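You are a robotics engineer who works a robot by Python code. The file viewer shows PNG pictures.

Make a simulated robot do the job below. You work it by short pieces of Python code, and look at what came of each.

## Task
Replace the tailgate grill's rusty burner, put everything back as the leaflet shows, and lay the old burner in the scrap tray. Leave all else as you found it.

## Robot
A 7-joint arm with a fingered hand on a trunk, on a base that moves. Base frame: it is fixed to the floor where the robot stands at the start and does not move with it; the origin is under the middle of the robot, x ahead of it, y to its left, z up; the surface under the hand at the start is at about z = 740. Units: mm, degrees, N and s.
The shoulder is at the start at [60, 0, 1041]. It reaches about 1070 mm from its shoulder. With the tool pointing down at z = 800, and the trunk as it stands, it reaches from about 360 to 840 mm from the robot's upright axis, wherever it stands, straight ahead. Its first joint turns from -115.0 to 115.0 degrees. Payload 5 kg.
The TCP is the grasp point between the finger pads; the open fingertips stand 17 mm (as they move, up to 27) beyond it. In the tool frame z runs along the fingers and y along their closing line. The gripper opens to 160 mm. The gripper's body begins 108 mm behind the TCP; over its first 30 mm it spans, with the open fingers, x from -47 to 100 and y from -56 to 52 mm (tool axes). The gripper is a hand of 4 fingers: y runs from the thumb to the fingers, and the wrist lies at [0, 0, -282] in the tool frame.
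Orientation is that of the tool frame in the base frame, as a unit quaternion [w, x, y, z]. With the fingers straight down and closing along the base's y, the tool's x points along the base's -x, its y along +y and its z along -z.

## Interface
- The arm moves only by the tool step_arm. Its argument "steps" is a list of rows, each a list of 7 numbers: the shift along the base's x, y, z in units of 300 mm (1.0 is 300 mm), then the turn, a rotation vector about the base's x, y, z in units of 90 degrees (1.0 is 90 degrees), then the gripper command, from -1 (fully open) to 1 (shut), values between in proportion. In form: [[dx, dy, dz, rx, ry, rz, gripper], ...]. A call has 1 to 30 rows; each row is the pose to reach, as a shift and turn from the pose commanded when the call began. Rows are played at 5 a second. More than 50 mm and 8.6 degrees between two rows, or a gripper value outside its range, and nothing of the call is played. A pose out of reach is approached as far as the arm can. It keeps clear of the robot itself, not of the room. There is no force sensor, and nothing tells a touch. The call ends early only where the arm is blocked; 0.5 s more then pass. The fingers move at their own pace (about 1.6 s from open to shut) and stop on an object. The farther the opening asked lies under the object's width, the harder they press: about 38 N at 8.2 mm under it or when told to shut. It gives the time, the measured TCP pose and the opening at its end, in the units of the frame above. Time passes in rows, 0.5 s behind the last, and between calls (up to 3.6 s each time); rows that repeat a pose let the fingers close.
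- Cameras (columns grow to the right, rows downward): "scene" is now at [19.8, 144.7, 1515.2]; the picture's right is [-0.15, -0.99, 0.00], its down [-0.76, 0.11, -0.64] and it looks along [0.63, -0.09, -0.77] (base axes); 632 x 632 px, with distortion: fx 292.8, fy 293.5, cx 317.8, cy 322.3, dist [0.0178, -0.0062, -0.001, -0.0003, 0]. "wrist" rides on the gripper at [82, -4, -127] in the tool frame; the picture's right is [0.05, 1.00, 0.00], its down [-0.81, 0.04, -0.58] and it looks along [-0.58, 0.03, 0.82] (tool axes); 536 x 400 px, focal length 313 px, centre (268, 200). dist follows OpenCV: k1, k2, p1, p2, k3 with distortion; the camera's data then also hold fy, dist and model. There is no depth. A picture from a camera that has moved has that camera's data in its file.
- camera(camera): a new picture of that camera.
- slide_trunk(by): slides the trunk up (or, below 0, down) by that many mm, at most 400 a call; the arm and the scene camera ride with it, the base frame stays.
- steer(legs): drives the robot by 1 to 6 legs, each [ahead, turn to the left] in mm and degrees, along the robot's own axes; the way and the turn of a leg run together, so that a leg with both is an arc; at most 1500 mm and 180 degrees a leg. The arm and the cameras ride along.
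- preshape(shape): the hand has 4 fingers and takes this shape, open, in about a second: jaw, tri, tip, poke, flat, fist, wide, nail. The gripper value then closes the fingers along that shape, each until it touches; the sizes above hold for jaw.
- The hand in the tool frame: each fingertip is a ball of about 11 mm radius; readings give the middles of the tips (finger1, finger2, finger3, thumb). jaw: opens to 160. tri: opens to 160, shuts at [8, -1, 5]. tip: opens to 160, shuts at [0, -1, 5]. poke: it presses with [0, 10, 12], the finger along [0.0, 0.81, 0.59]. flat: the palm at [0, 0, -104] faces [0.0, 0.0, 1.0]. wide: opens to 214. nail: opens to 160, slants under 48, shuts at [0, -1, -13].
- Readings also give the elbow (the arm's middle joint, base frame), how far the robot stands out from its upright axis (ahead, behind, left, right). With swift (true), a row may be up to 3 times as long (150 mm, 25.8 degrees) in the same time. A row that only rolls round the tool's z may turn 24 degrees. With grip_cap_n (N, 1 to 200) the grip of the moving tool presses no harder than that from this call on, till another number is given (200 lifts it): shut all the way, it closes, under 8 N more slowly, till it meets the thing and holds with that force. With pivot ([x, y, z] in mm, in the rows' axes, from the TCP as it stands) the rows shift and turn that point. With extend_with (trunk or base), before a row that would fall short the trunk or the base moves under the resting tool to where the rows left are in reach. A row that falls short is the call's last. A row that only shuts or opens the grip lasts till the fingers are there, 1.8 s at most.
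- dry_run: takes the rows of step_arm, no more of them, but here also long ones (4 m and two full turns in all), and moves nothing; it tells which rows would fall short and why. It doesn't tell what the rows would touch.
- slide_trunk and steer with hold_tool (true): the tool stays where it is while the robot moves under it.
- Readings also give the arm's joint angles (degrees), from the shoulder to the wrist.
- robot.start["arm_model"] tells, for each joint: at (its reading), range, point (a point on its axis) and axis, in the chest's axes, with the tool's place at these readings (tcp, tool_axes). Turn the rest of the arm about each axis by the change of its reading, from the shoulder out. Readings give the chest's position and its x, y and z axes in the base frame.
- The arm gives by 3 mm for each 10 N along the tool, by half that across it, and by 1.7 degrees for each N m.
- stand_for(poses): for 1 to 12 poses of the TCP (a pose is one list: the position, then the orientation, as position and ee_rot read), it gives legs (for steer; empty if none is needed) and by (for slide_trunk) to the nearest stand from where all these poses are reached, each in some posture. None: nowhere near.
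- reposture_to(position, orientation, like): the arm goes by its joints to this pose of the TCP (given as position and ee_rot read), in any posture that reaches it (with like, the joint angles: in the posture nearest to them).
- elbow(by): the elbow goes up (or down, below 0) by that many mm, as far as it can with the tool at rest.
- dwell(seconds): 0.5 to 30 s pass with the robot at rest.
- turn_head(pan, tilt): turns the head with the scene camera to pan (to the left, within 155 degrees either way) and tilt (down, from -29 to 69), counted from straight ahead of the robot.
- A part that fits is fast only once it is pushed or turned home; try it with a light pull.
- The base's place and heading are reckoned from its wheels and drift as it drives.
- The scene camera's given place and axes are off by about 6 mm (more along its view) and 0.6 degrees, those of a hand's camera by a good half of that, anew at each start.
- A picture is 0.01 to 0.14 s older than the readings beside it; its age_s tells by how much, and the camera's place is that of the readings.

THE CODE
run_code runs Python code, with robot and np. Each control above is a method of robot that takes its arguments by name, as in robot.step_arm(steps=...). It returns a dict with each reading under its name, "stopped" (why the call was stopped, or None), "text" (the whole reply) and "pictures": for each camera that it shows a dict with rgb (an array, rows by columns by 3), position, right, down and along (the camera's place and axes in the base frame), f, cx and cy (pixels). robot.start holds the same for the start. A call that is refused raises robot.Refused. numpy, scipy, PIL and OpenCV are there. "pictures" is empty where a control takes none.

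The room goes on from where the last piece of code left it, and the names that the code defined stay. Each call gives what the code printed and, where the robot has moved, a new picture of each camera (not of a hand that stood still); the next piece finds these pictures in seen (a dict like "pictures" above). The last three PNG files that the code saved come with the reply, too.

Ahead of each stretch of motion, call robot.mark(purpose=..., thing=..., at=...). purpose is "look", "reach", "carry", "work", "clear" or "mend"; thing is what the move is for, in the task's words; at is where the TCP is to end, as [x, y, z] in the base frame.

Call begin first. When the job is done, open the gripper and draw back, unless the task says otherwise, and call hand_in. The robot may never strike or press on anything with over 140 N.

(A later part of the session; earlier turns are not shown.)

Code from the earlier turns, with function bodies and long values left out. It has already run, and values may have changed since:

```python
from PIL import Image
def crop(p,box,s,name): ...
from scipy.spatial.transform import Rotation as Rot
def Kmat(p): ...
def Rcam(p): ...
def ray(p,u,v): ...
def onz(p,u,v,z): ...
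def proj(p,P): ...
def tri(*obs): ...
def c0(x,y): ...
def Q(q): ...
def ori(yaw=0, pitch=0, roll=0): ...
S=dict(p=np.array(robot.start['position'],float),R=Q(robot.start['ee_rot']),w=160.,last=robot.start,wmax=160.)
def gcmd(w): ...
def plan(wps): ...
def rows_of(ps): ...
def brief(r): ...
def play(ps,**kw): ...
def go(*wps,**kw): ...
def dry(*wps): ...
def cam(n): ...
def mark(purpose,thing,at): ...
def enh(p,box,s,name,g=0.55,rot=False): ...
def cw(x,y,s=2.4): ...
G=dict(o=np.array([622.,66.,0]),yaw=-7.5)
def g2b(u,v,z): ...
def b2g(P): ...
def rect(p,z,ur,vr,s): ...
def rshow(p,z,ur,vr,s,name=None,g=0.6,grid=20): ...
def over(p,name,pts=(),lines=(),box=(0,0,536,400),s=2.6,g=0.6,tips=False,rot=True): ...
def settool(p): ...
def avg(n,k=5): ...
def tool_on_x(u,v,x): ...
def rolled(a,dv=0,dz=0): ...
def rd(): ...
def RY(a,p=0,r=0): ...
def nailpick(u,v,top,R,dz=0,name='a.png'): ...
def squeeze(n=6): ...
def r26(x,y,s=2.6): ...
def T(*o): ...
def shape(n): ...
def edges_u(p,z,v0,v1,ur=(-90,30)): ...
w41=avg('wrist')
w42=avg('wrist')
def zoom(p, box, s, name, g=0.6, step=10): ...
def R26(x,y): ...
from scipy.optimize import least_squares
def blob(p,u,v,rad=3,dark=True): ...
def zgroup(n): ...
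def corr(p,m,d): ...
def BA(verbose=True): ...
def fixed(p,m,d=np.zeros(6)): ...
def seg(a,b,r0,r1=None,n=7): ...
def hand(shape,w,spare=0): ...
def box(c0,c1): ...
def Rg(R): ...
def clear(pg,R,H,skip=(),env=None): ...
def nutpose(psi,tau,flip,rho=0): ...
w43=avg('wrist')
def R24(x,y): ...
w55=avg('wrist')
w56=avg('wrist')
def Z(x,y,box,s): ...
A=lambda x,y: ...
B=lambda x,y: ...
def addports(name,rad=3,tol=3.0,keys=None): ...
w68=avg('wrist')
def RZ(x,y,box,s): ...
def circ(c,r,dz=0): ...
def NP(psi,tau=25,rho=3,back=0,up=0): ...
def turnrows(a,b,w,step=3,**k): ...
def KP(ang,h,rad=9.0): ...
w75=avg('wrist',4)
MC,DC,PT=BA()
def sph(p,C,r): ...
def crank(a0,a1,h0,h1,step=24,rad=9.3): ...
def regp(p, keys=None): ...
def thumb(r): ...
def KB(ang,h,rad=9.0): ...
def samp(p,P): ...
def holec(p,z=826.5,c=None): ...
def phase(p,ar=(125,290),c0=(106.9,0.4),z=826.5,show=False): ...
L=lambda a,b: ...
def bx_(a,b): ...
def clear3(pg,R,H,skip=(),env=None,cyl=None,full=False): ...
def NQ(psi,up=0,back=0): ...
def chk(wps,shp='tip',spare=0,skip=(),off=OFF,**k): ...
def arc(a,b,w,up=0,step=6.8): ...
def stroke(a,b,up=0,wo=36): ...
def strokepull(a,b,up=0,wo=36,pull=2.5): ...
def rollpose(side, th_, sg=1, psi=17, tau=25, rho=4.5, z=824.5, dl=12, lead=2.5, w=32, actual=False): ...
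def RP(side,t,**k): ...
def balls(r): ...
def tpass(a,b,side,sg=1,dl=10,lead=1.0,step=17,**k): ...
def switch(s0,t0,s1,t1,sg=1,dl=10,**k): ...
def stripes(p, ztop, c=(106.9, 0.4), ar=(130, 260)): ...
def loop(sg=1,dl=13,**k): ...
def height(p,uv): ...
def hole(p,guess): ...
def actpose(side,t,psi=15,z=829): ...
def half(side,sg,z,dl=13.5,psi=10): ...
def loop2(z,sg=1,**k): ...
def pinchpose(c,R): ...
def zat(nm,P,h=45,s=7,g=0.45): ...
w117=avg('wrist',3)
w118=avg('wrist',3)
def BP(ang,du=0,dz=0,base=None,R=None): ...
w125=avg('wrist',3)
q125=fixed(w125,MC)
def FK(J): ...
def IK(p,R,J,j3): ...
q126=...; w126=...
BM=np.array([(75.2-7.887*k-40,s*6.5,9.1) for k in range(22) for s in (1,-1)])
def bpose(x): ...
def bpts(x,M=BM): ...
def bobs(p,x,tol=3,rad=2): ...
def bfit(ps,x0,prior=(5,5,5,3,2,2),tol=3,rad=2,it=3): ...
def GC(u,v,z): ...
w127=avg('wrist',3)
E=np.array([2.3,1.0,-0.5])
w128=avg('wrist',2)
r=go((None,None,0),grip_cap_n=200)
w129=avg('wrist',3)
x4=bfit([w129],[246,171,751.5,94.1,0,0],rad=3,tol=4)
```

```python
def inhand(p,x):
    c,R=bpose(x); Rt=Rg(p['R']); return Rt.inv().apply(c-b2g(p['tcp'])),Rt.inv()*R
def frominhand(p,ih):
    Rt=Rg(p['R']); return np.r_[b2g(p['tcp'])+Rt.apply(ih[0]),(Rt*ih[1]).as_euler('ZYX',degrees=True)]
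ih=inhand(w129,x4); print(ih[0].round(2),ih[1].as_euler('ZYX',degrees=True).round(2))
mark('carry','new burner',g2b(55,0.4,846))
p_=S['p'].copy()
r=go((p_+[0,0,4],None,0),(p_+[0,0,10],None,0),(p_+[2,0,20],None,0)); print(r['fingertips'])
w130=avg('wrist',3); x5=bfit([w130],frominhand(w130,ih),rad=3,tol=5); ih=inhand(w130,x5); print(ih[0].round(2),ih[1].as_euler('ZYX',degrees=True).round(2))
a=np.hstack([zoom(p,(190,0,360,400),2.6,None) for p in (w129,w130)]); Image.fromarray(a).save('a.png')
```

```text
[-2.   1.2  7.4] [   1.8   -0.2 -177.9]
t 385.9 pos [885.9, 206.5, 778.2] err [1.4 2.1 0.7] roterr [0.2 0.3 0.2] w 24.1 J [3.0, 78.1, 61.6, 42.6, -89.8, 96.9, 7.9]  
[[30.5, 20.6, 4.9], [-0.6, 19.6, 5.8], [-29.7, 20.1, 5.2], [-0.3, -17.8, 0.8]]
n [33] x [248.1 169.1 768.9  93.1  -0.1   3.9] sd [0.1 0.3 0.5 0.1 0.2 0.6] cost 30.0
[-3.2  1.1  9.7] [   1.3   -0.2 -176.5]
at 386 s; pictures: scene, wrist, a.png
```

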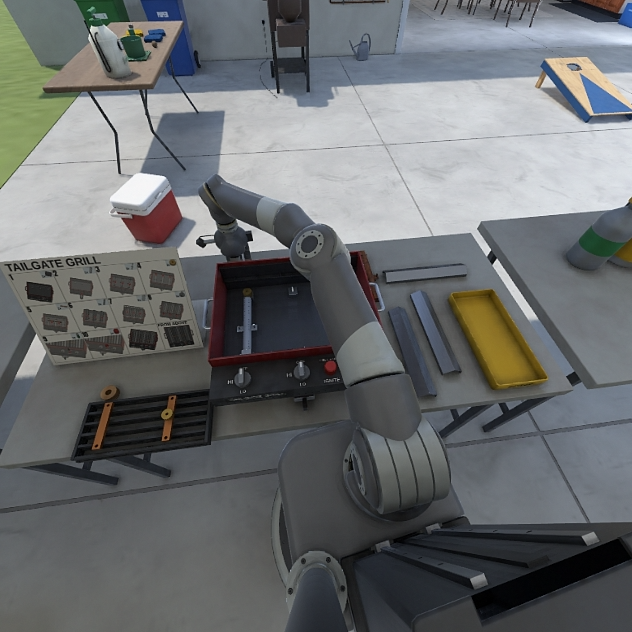

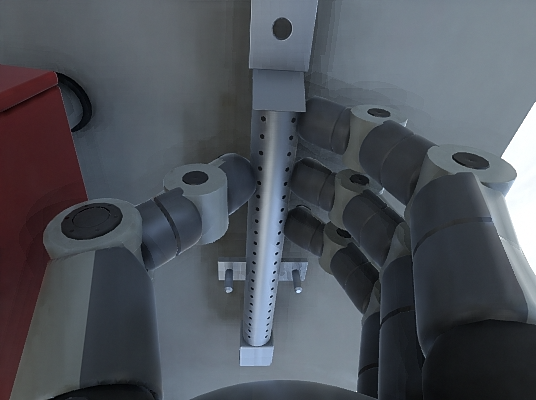

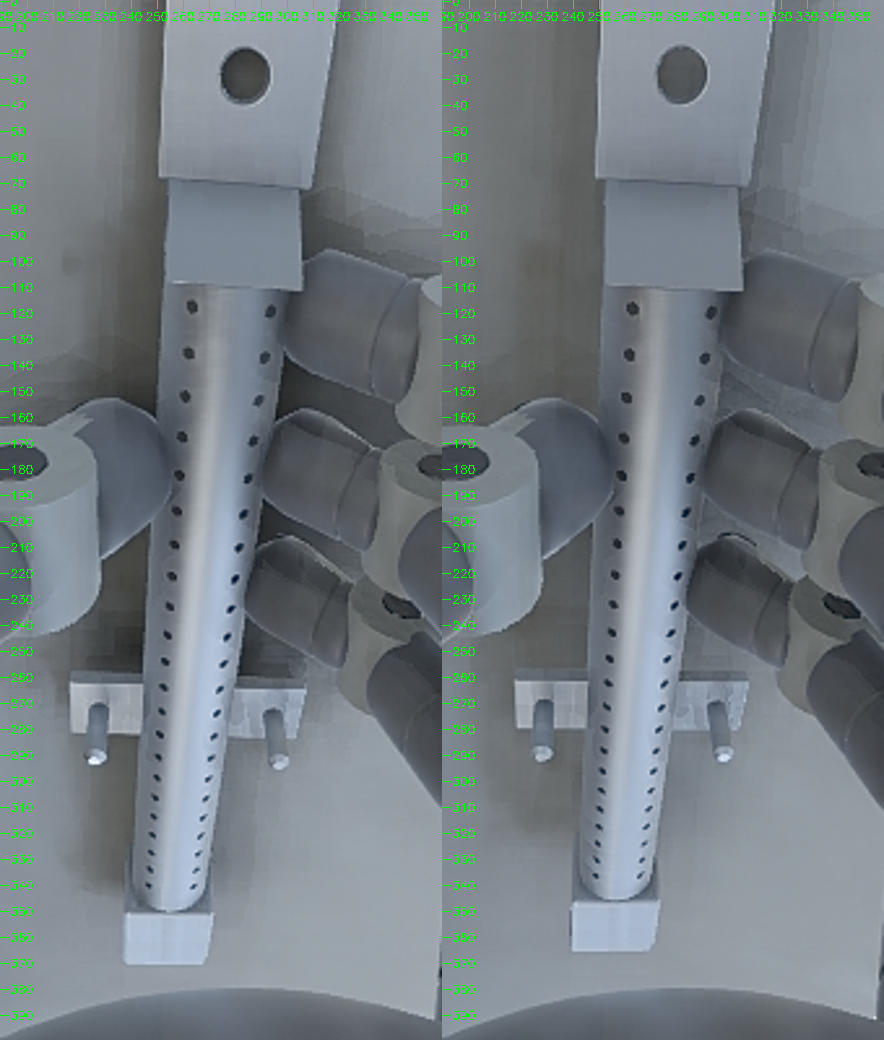

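```python
def bsearch(p,x0,rad=3):
    best=None
    for dp in (0,-1,1,-2,2,-3,3):
        x=np.array(x0,float); x[4]+=dp
        q,o=bobs(p,x,2.0,rad)
        if len(o):
            e=np.linalg.norm(proj(q,bpts(x,BM[o[:,0].astype(int)]))-o[:,1:],axis=1); sc=(2.5-e).sum()
            if best is None or sc>best[0]: best=(sc,x)
    return bfit([p],best[1],rad=rad,tol=2.5,it=4)
def showih(ih): print('in hand',ih[0].round(2),ih[1].as_euler('ZYX',degrees=True).round(2))
ih0=inhand(w129,x4)
x5=bsearch(w130,frominhand(w130,ih0)); ih=inhand(w130,x5); showih(ih)
S['last']=robot.dwell(seconds=1.5); print(S['last']['fingertips'],S['last']['gripper_width'])
w131=avg('wrist',3); x6=bsearch(w131,frominhand(w131,ih)); ih=inhand(w131,x6); showih(ih)
a=np.hstack([zoom(p,(220,250,320,380),5,None) for p in (w130,w131)]); Image.fromarray(a).save('a.png')
```

```text
n [43] x [248.  170.6 770.9  93.1  -1.4   3.8] sd [0.1 0.2 0.4 0.  0.1 0.4] cost 24.5
in hand [-1.8  1.1  7.6] [   1.3    1.1 -176.7]
[[30.5, 20.6, 4.9], [-0.6, 19.6, 5.8], [-29.7, 19.2, 5.2], [-0.3, -17.8, 0.8]] 23.7
n [43] x [247.9 170.1 770.5  92.9  -1.4   3.5] sd [0.1 0.3 0.4 0.1 0.1 0.4] cost 23.5
in hand [-1.9  0.9  7.8] [   1.4    1.1 -176.9]
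at 387 s; pictures: scene, wrist, a.png
```

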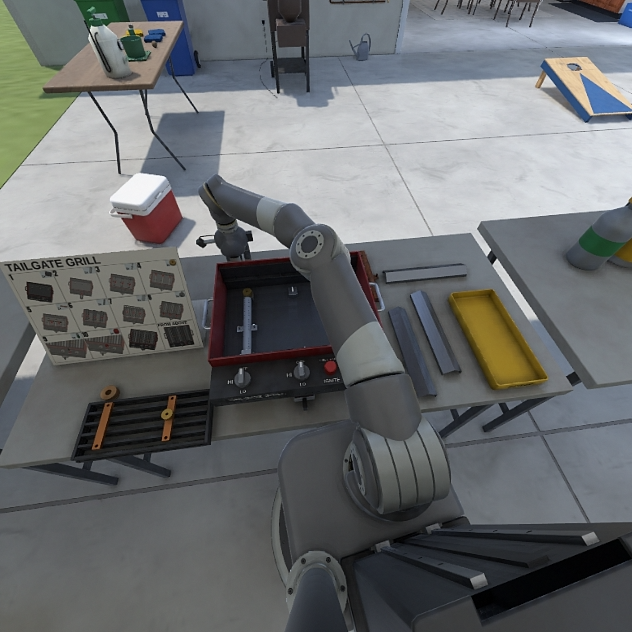

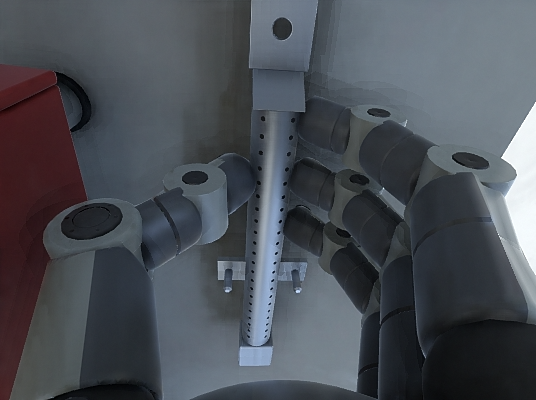

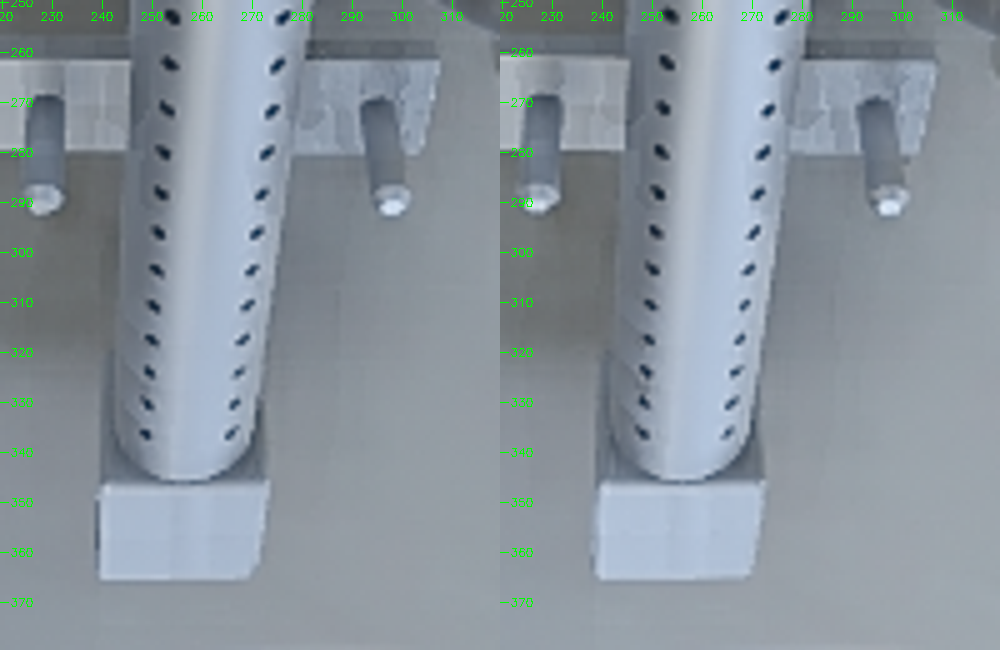

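```python
RzG=Rot.from_euler('z',G['yaw'],degrees=True)
def HB(x,E_=None):
    c,Rb=bpose(x); Rt=Rb*ih[1].inv(); return g2b(*(c-Rt.apply(ih[0])-(E if E_ is None else E_))),RzG*Rt
def BX(ang,du,dz,v=-0.3,yaw=0.25):
    # burner pose: tipped rear-up by ang about the front of its box, shifted back and up
    c=np.array([-133,0,816.])+Rot.from_euler('y',-ang,degrees=True).apply([173.3,0,6.4])+[du,v,dz]; return np.r_[c,yaw,-ang,0]
E=np.array([2.0,1.2,0.0])
pH,RH=HB(BX(2,14,24)); print(b2g(pH),Rg(RH).as_euler('ZYX',degrees=True))
R_=S['R']; Rm=lambda f: Rot.from_rotvec((RH*R_.inv()).as_rotvec()*f)*R_
wp=[(g2b(248,170,810),None,0,20),(g2b(245,168,925),None,0,30),(g2b(225,155,943),Rm(0.08),0,30),(g2b(75,20,945),Rm(0.92),0,30),(pH+[0,0,70],RH,0,25),(pH+[0,0,20],RH,0,25),(pH,RH,0,12)]
d=robot.dry_run(steps=rows_of([(w[0],w[1] or R_,0) for w in wp])); print(d['text'])
if 'every row is in reach' in d['text']:
    r=go(*wp); print(r['fingertips'])
    w132=avg('wrist',4); x7=bsearch(w132,frominhand(w132,ih)); ih=inhand(w132,x7); showih(ih); print(BX(2,14,24).round(2))
    over(fixed(w132,MC),'a.png',s=2.4)
    a=np.hstack([zoom(w132,(200,280,320,390),6,None,g=0.45),zoom(w132,(230,0,340,110),6,None,g=0.6)]); Image.fromarray(a).save('b.png')
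```

```text
[ 53.7  -0.1 860.2] [  1.6  -0.8 176.9]
every row is in reach
fingertips at the last pose, as now bent (base frame): [[701.0, 38.0, 857.0], [671.0, 42.0, 856.0], [641.0, 46.0, 856.0], [675.0, 80.0, 859.0]]
t 392.5 pos [672.7, 63.5, 860.8] err [1.4 3.6 0.6] roterr [0.3 0.1 0.2] w 22.1 J [43.8, 51.1, 73.8, 107.4, -80.1, 81.4, 123.6]  
[[30.7, 19.6, 4.7], [-0.6, 19.6, 5.8], [-29.7, 19.2, 5.2], [-0.7, -18.4, 2.1]]
n [37] x [ 53.5   0.5 851.6   0.8  -3.5  -0.2] sd [0.3 0.1 0.4 0.1 0.2 0.4] cost 44.8
in hand [-1.3  0.5  8.2] [   1.4    2.8 -177.3]
[ 54.   -0.3 852.4   0.2  -2.    0. ]
at 392 s; pictures: scene, wrist, a.png, b.png
```

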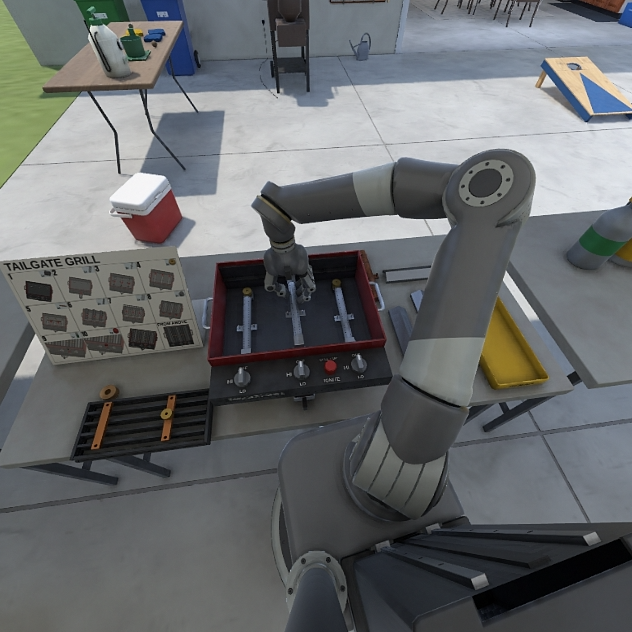

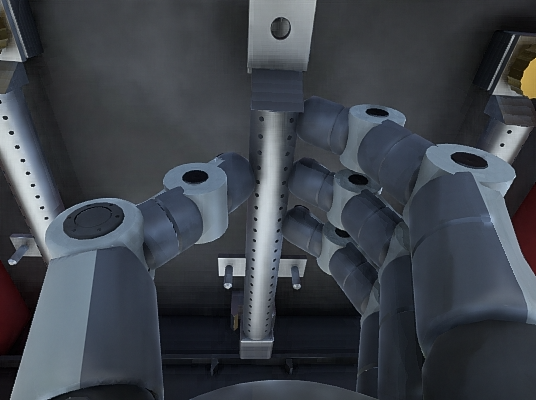

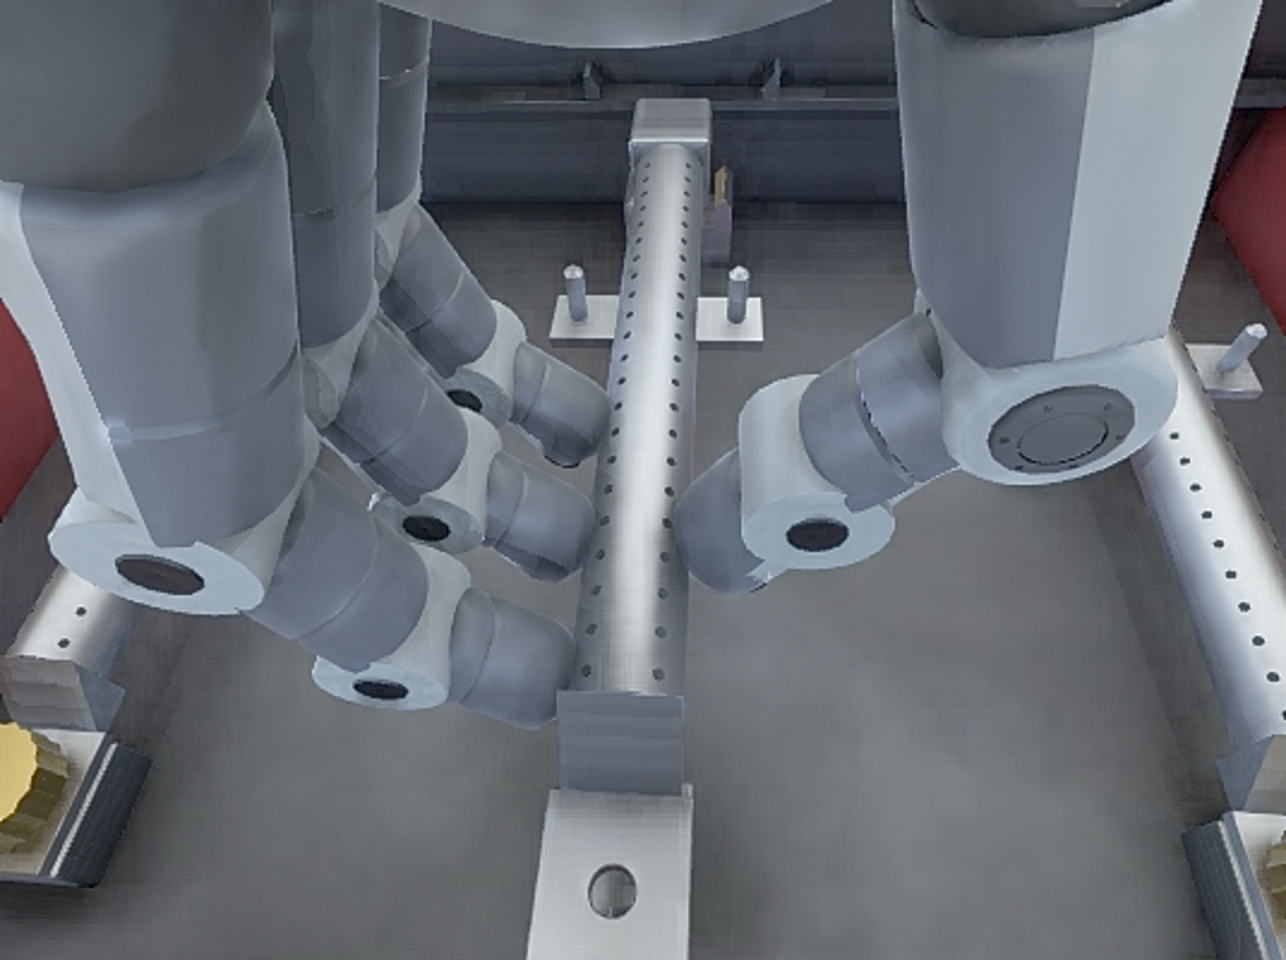

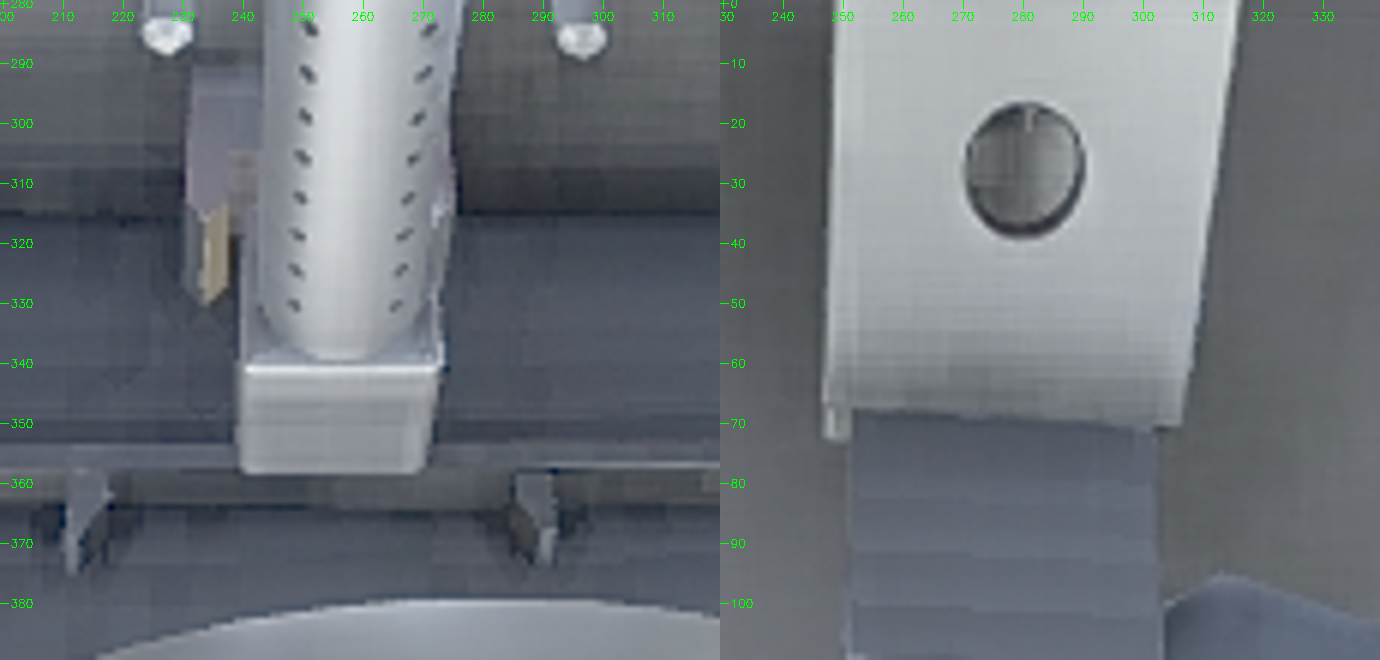

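```python
q=fixed(w132,MC)
def onu(q,px,py,u):
    o,d=ray(q,px,py); og=b2g(o); dg=b2g(o+d)-og; return (og+dg*(u-og[0])/dg[0]).round(1)
print('cradle foot L',b2g(onz(q,231.7,290.5,789.5)))
u_=b2g(onz(q,231.7,290.5,789.5))[0]
print('wall top rear L in/out',onu(q,237.5,313.5,u_),onu(q,233.3,316,u_),onu(q,230.5,313,u_),'R',onu(q,272.3,315,u_),onu(q,275.5,312,u_),'floor',onu(q,238,304.5,u_))
print('pegs',onu(q,214.7,358.5,-144),onu(q,288.5,358.5,-144))
print('post corner',b2g(onz(q,247,72.5,810)))
c,Rb=bpose(x7)
for nm,px,py in (('box rear L',240.3,340.8),('box rear R',273.3,340.8),('box front L',239.7,358.3),('box front R',270,358.3),('hole',280.2,27.6),('tabL',249,67.5),('tabR',306.3,70.5)):
    o,d=ray(q,px,py); ol=Rb.inv().apply(b2g(o)-c); dl=Rb.inv().apply(b2g(o+d)-b2g(o)); zz=13.5 if nm.startswith('box') else -9.3
    L_=ol+dl*(zz-ol[2])/dl[2]; print(nm,L_.round(1),(c+Rb.apply(L_)).round(1))
over(q,'a.png',pts=[g2b(106.9,0.4,824.5),g2b(106.9,0.4,810),g2b(106.9,139.8,826.4),g2b(106.9,-140.3,826.4)],box=(180,0,536,150),s=3.8,rot=False)
```

```text
cradle foot L [-110.3   19.   789.5]
wall top rear L in/out [-110.3   12.6  814.8] [-110.3   16.2  817.4] [-110.3   18.8  814.4] R [-110.3  -18.6  815.9] [-110.3  -21.8  812.7] floor [-110.3   12.4  805.3]
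pegs [-144.    31.   837.4] [-144.   -35.4  837.2]
post corner [ 93.6  14.  810. ]
box rear L [-136.8   11.2   13.5] [-84.    9.9 856.6]
box rear R [-136.7  -13.2   13.5] [-83.6 -14.5 856.7]
box front L [-164.1   11.1   13.5] [-111.2    9.4  854.9]
box front R [-164.2  -12.9   13.5] [-111.   -14.6  855. ]
hole [65.8  0.4 -9.3] [119.8   1.7 846.4]
tabL [49.8 12.2 -9.3] [103.6  13.3 845.4]
tabR [ 50.2 -12.6  -9.3] [104.3 -11.5 845.5]
at 392 s; pictures: a.png
```

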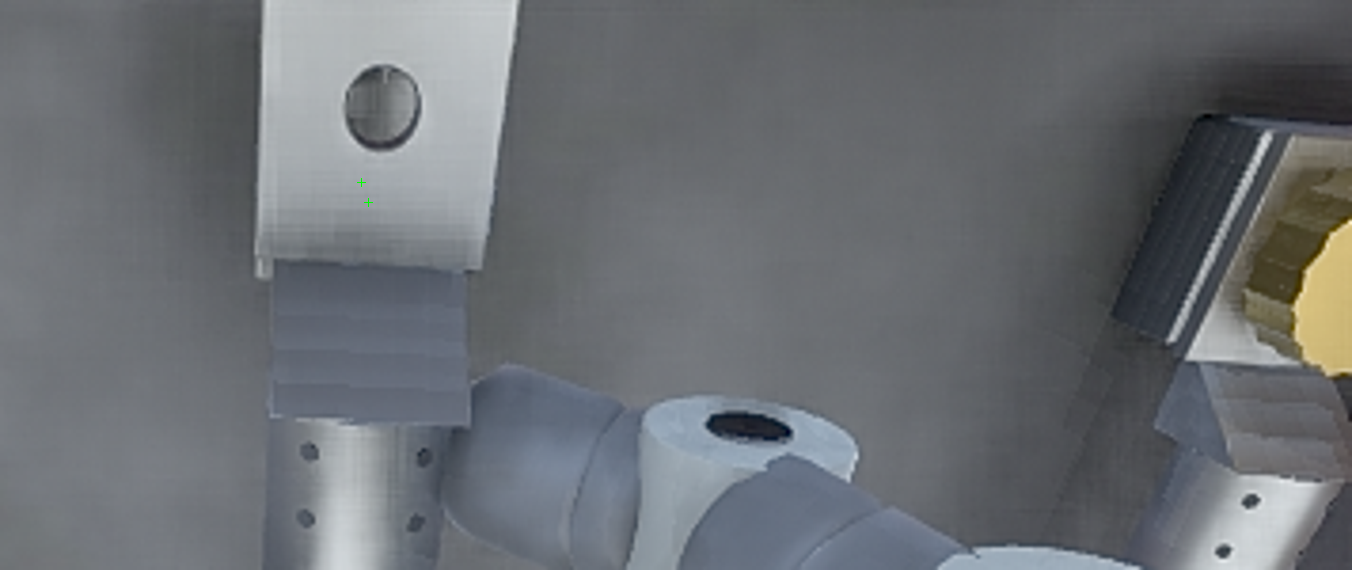

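```python
for nm in ('w75','w84','w86','w89'):
    bfit([globals()[nm]],[40,139.3,822.3,0.2,0,0],rad=2,tol=3.5,it=4)
for nm in ('w41','w42','w43','w55','w56'):
    bfit([globals()[nm]],[40,0,822.3,0.2,0,0],rad=3,tol=3.5,it=4)
bfit([w41,w42,w43,w55,w56,w75,w68],[40,0,822.3,0.2,0,0],rad=3,tol=3.5,it=4)
q=fixed(w42,MC,DC['w42'])
print('box top corners',b2g(onz(q,80,49.5,835)),b2g(onz(q,133,52.5,835)),'nozzle',b2g(onz(q,60,11.5,822)),b2g(onz(q,64,28.5,822)))
```

```text
n [29] x [ 38.9 139.4 821.2   0.4   0.    4. ] sd [0.  0.2 0.2 0.1 0.2 0.7] cost 25.5
n [34] x [ 39.6 138.6 822.2   0.3  -0.2   2.8] sd [0.1 0.2 0.2 0.1 0.1 0.6] cost 31.8
n [33] x [ 39.7 138.2 822.5   0.1  -0.3   1.5] sd [0.1 0.3 0.3 0.2 0.2 0.7] cost 35.1
n [34] x [ 40.5 138.9 822.8  -0.1  -0.4   2.1] sd [0.  0.2 0.2 0.1 0.1 0.6] cost 33.8
n [27] x [ 40.6  -1.  822.    0.2  -0.2  -0.3] sd [0.2 0.2 0.3 0.1 0.5 1.2] cost 17.9
n [44] x [ 40.1   0.9 822.1   0.4   0.3   3.8] sd [0.  0.2 0.2 0.1 0.2 1.1] cost 40.5
n [20] x [ 40.2   0.5 823.5   0.4  -0.3   6.5] sd [0.3 0.6 1.  0.2 0.4 2.1] cost 17.2
n [22] x [ 39.3   1.  822.4   0.3   0.2  -0. ] sd [0.  0.3 0.3 0.  0.2 2. ] cost 3.8
n [22] x [ 40.7   0.4 821.7   0.4   0.1  -0. ] sd [0.  0.3 0.2 0.  0.1 2. ] cost 1.6
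n [6, 44, 20, 8, 11, 16, 8] x [ 40.1   0.7 822.3   0.5  -0.3   1.7] sd [0.  0.1 0.1 0.  0.1 0.7] cost 249.3
box top corners [-128.2  -12.8  835. ] [-100.3  -12.7  835. ] nozzle [-140.7    3.   822. ] [-141.1   -5.1  822. ]
at 392 s; pictures: none, as the robot has not moved
```

```python
def errs(p,r):
    e1=b2g(p['tcp'])-b2g(S['p']); e2=b2g(np.array(r['position']))-b2g(S['p'])
    a1=np.degrees((p['R']*S['R'].inv()).as_rotvec()); a2=np.degrees((Q(r['ee_rot'])*S['R'].inv()).as_rotvec())
    print('err G',e1.round(1),e2.round(1),'rot',a1.round(2),a2.round(2)); return (e1+e2)/2,(a1+a2)/2
E,RE=errs(w132,r)
def HB(x,E_=None):
    c,Rb=bpose(x); Rt=Rb*ih[1].inv(); return g2b(*(c-Rt.apply(ih[0])-E)),Rot.from_rotvec(np.radians(-RE))*RzG*Rt
def BX(ang,du,dz,v=-0.1,yaw=0.45):
    c=np.array([-128,0,816.])+Rot.from_euler('y',-ang,degrees=True).apply([168.2,0,6.3])+[du,v,dz]; return np.r_[c,yaw,-ang,0]
def look(nm,want,bx=True):
    global ih
    p=avg('wrist',4); x=bsearch(p,frominhand(p,ih)); ih=inhand(p,x); showih(ih); print('want',want.round(2)); errs(p,S['last'])
    c,Rb=bpose(x); print('front bottom',(c+Rb.apply([-168.2,0,-13])).round(1),'hole',(c+Rb.apply([65.8,0.4,-9.3])).round(1))
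    a=np.hstack([zoom(p,(200,280,320,390),6,None,g=0.45),zoom(p,(230,0,340,110),6,None,g=0.6)]); Image.fromarray(a).save(nm); return p,x
mark('work','new burner',g2b(40,0,830))
r=go((*HB(BX(3.8,17,14)),0),(*HB(BX(4.3,17,7)),0),(*HB(BX(4.5,17,2.5)),0))
w133,x8=look('a.png',BX(4.5,17,2.5))
```

```text
err G [ 1.   1.5 -0.4] [0.9 3.7 0.6] rot [0.3 0.1 0.5] [0.3 0.1 0.2]
t 393.6 pos [675.7, 60.7, 845.1] err [ 2.   2.8 -1. ] roterr [0.3 0.1 0.1] w 21.7 J [43.7, 51.8, 72.6, 108.3, -81.2, 79.0, 125.7]  
n [41] x [ 56.6  -1.2 836.4  -0.1  -4.6  -0.4] sd [0.2 0.1 0.4 0.1 0.1 0.4] cost 51.1
in hand [-1.5  0.1  8.9] [   2.     2.9 -177.6]
want [ 56.2  -0.1 838.    0.5  -4.5   0. ]
err G [ 1.5  1.2 -0.8] [ 1.6  3.  -1. ] rot [0.2 0.1 0.4] [0.3 0.1 0.1]
front bottom [-110.    -1.1  809.9] hole [123.   -0.9 832.4]
at 394 s; pictures: scene, wrist, a.png
```

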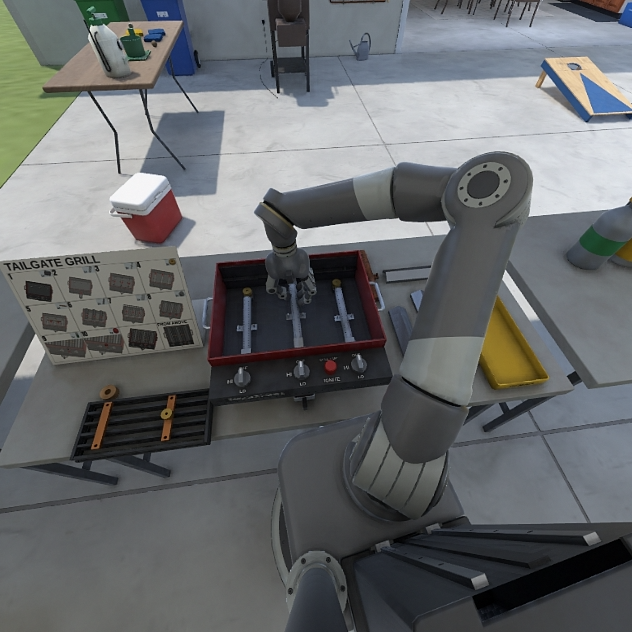

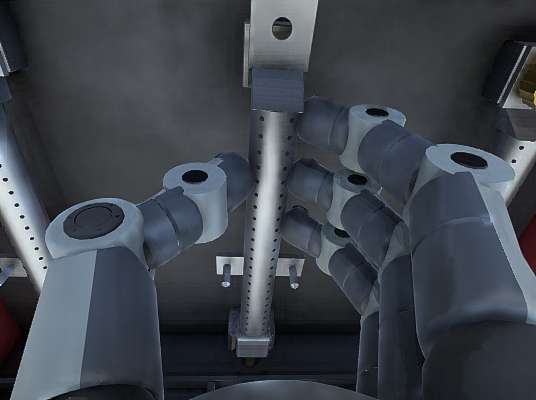

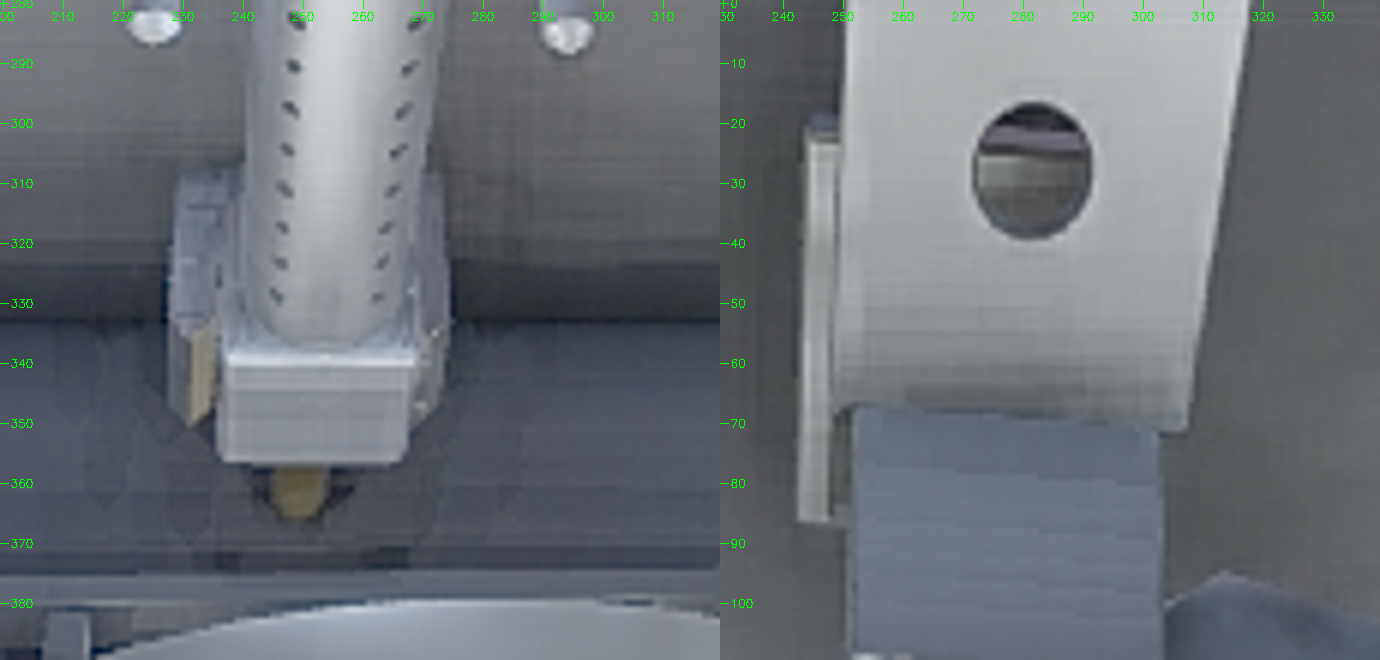

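```python
E=np.array([1.3,2.0,-0.6])
r=go((*HB(BX(4.4,15,2.2)),0),(*HB(BX(4.3,10,2.0)),0),(*HB(BX(4.2,5,1.6)),0),(*HB(BX(4.1,1,1.2)),0))
w134,x9=look('a.png',BX(4.1,1,1.2))
```

```text
t 394.7 pos [659.5, 63.4, 845.0] err [ 1.7  3.2 -0. ] roterr [0.2 0.2 0.2] w 21.7 J [45.0, 51.1, 73.5, 110.7, -80.4, 78.2, 126.1]  
n [38] x [ 42.2  -0.6 837.    0.3  -5.3   0.3] sd [0.3 0.1 0.4 0.1 0.1 0.4] cost 35.8
in hand [-0.9 -0.1  8.3] [   2.4    4.1 -177.2]
want [ 40.3  -0.1 835.5   0.5  -4.1   0. ]
err G [2.6 1.3 0.3] [ 1.2  3.4 -0. ] rot [0.1 0.  0.5] [0.2 0.2 0.2]
front bottom [-124.1   -1.4  808.4] hole [108.6   0.2 833.9]
at 395 s; pictures: scene, wrist, a.png
```

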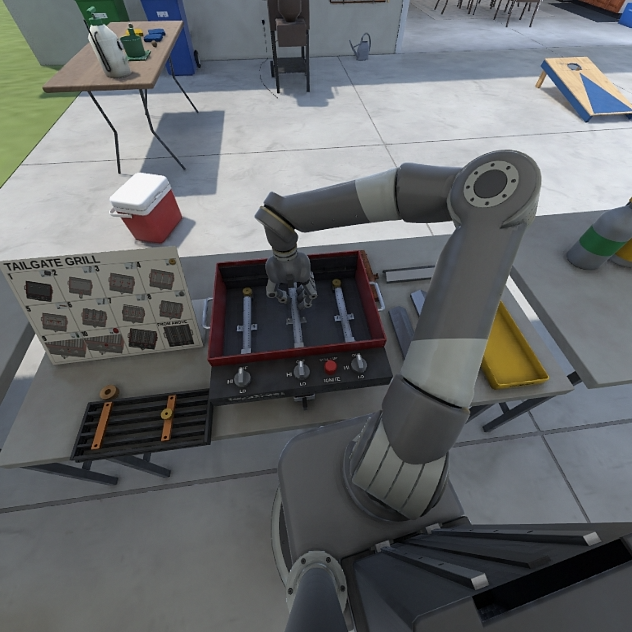

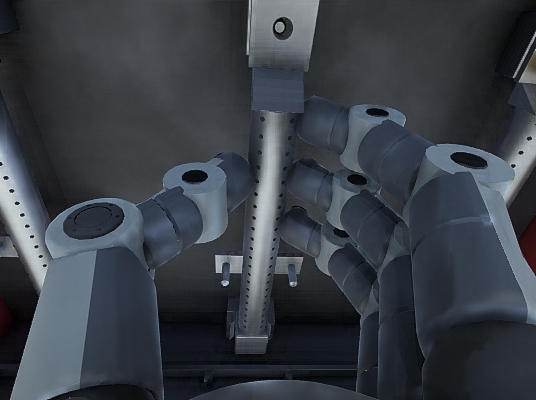

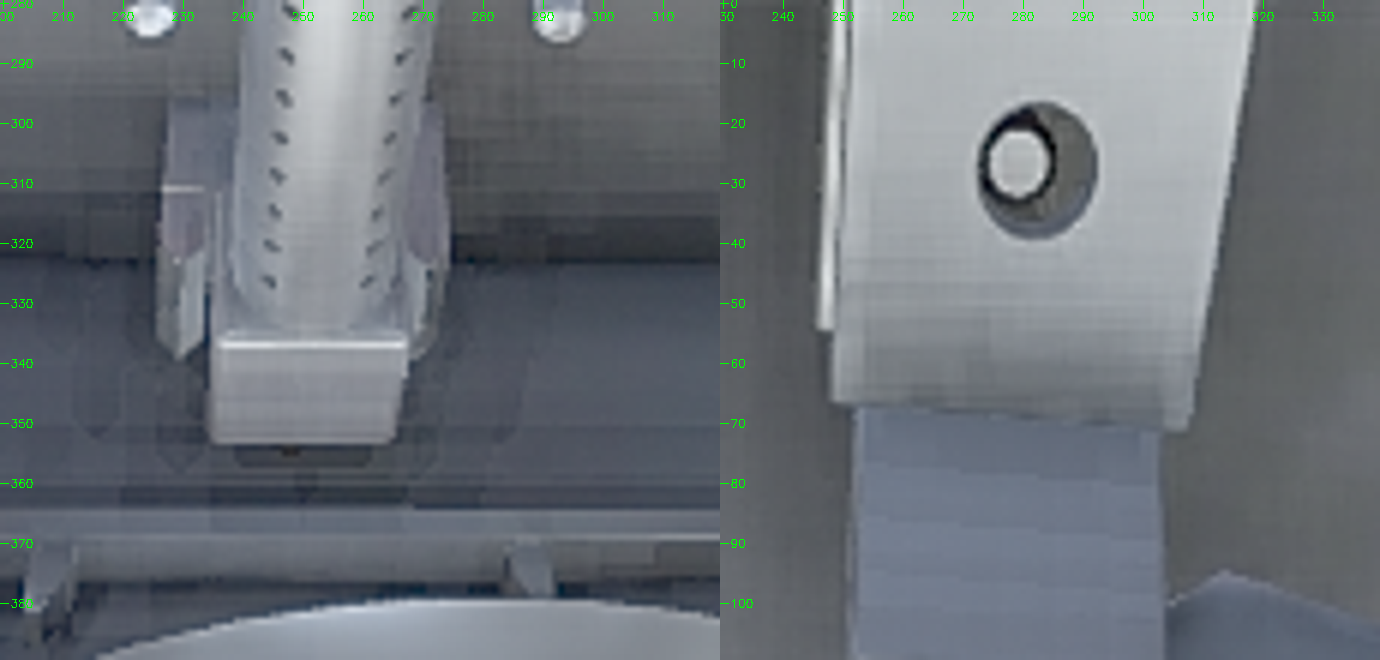

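```python
q=fixed(w134,MC)
st=b2g(onz(q,279.1,26.7,824.8)); ho=b2g(onz(q,282.3,27.8,833.9)); print('stud',st,'hole',ho)
c,Rb=bpose(x9); print(c+Rb.apply([65.8,0.4,-9.3]))
# hole position when the burner is level about its front
dh=st[:2]-ho[:2]; print('shift',dh)
E=np.array([2.2,1.8,0.1])
k=dict(v=-0.6+dh[1]*0.72,yaw=0.3+np.degrees(dh[1]/234))
du=(x9[0]-BX(5.3,0,0)[0])+dh[0]-0.3; print(du,k)
r=go((*HB(BX(4.2,du,0,**k)),0),(*HB(BX(3.2,du,0,**k)),0),(*HB(BX(2.2,du,0,**k)),0))
w135,x10=look('a.png',BX(2.2,du,0,**k))
```

```text
stud [107.6   0.5 824.8] hole [108.1  -0.1 833.9]
[108.6   0.2 833.9]
shift [-0.5  0.6]
2.4481562979494997 {'v': np.float64(-0.1922887045085956), 'yaw': np.float64(0.43865228211935336)}
t 395.6 pos [658.9, 63.8, 836.8] err [ 0.1  3.7 -0.1] roterr [0.1 0.  0.2] w 21.6 J [43.3, 53.1, 72.3, 108.1, -80.2, 81.4, 123.1]  
n [40] x [ 42.4  -0.1 828.9   0.4  -2.4   0.4] sd [0.3 0.1 0.4 0.1 0.1 0.4] cost 35.3
in hand [-1.2 -0.1  8.9] [   2.7    4.2 -176.7]
want [ 42.3  -0.2 828.8   0.4  -2.2   0. ]
err G [2.6 2.  0.9] [-0.4  3.7 -0.1] rot [0.3 0.  0.5] [0.1 0.1 0.2]
front bottom [-125.2   -1.1  809. ] hole [108.5   0.9 822.4]
at 396 s; pictures: scene, wrist, a.png
```

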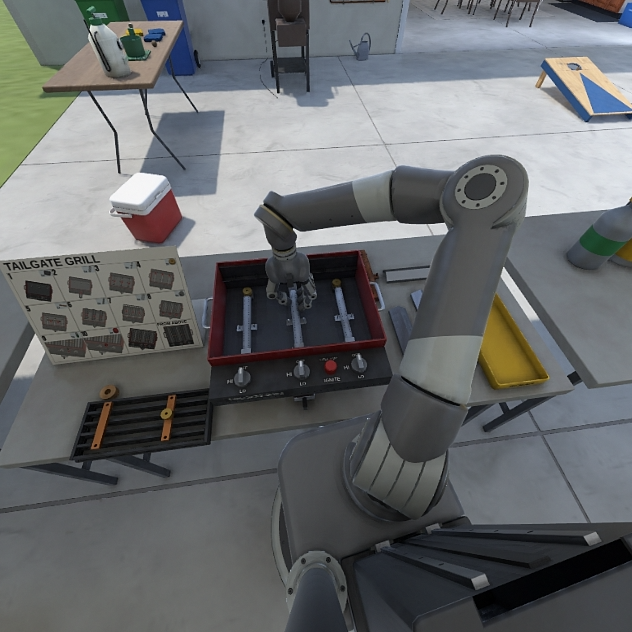

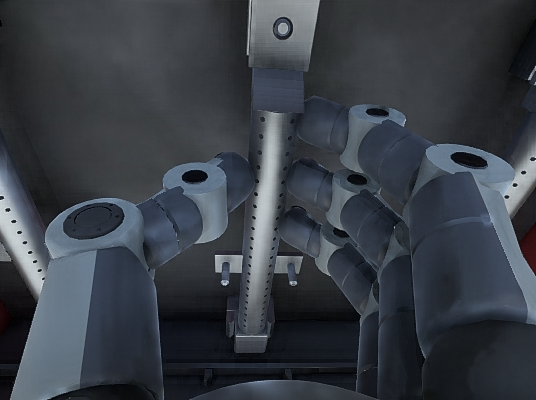

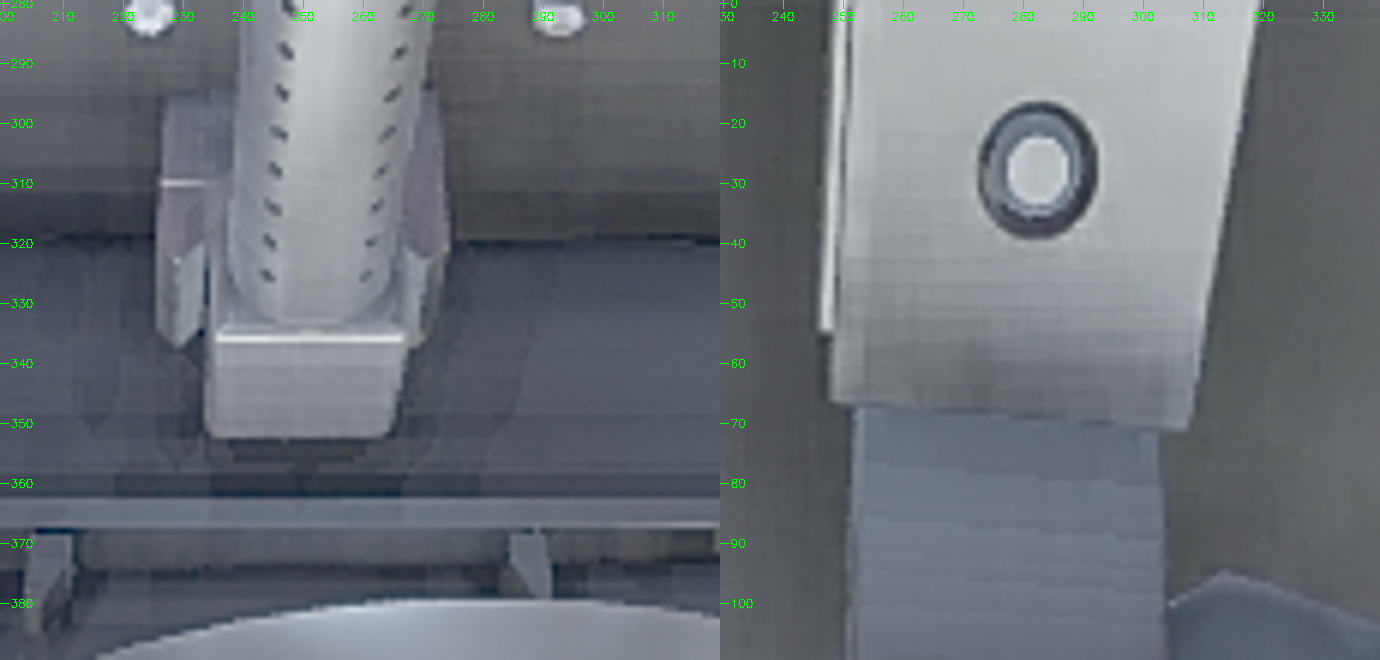

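```python
r=go((*HB(BX(1.2,du-0.4,0,**k)),0),(*HB(BX(0.3,du-0.7,-0.3,**k)),0),(*HB(BX(-0.1,du-0.8,-0.8,**k)),0))
w136,x11=look('a.png',BX(0,du-0.8,0,**k))
mark('clear','new burner',S['p']+[0,0,100])
r=go((None,None,46))
w137=avg('wrist',4); x12=bsearch(w137,x11)
a=np.hstack([zoom(w137,(200,280,320,390),6,None,g=0.45),zoom(w137,(230,0,340,110),6,None,g=0.6)]); Image.fromarray(a).save('b.png')
```

```text
t 396.7 pos [660.0, 62.5, 831.4] err [0.9 2.4 1.5] roterr [ 0.5  0.1 -0.1] w 21.7 J [41.7, 54.3, 70.7, 105.8, -79.3, 83.4, 120.6]  
n [37] x [ 41.5   0.3 821.5  -0.1  -0.2   0.8] sd [0.3 0.1 0.4 0.1 0.2 0.5] cost 39.2
in hand [-1.  -0.3  8.8] [   2.9    4.5 -176. ]
want [ 41.9  -0.2 822.3   0.4   0.    0. ]
err G [1.7 2.1 0.3] [0.6 2.5 1.5] rot [ 0.4  0.1 -0. ] [ 0.5  0.1 -0.1]
front bottom [-126.6    0.7  808. ] hole [107.3   0.8 812.4]
t 398.1 pos [660.0, 62.4, 831.2] err [0.9 2.3 1.3] roterr [0.6 0.1 0.1] w 46.2 J [41.7, 54.3, 70.7, 105.8, -79.3, 83.4, 120.3]  
n [21] x [ 38.4  -0.8 816.7  -0.3   5.7  -1. ] sd [0.5 0.2 0.6 0.1 0.3 1.2] cost 41.7
at 398 s; pictures: scene, wrist, a.png, b.png
```

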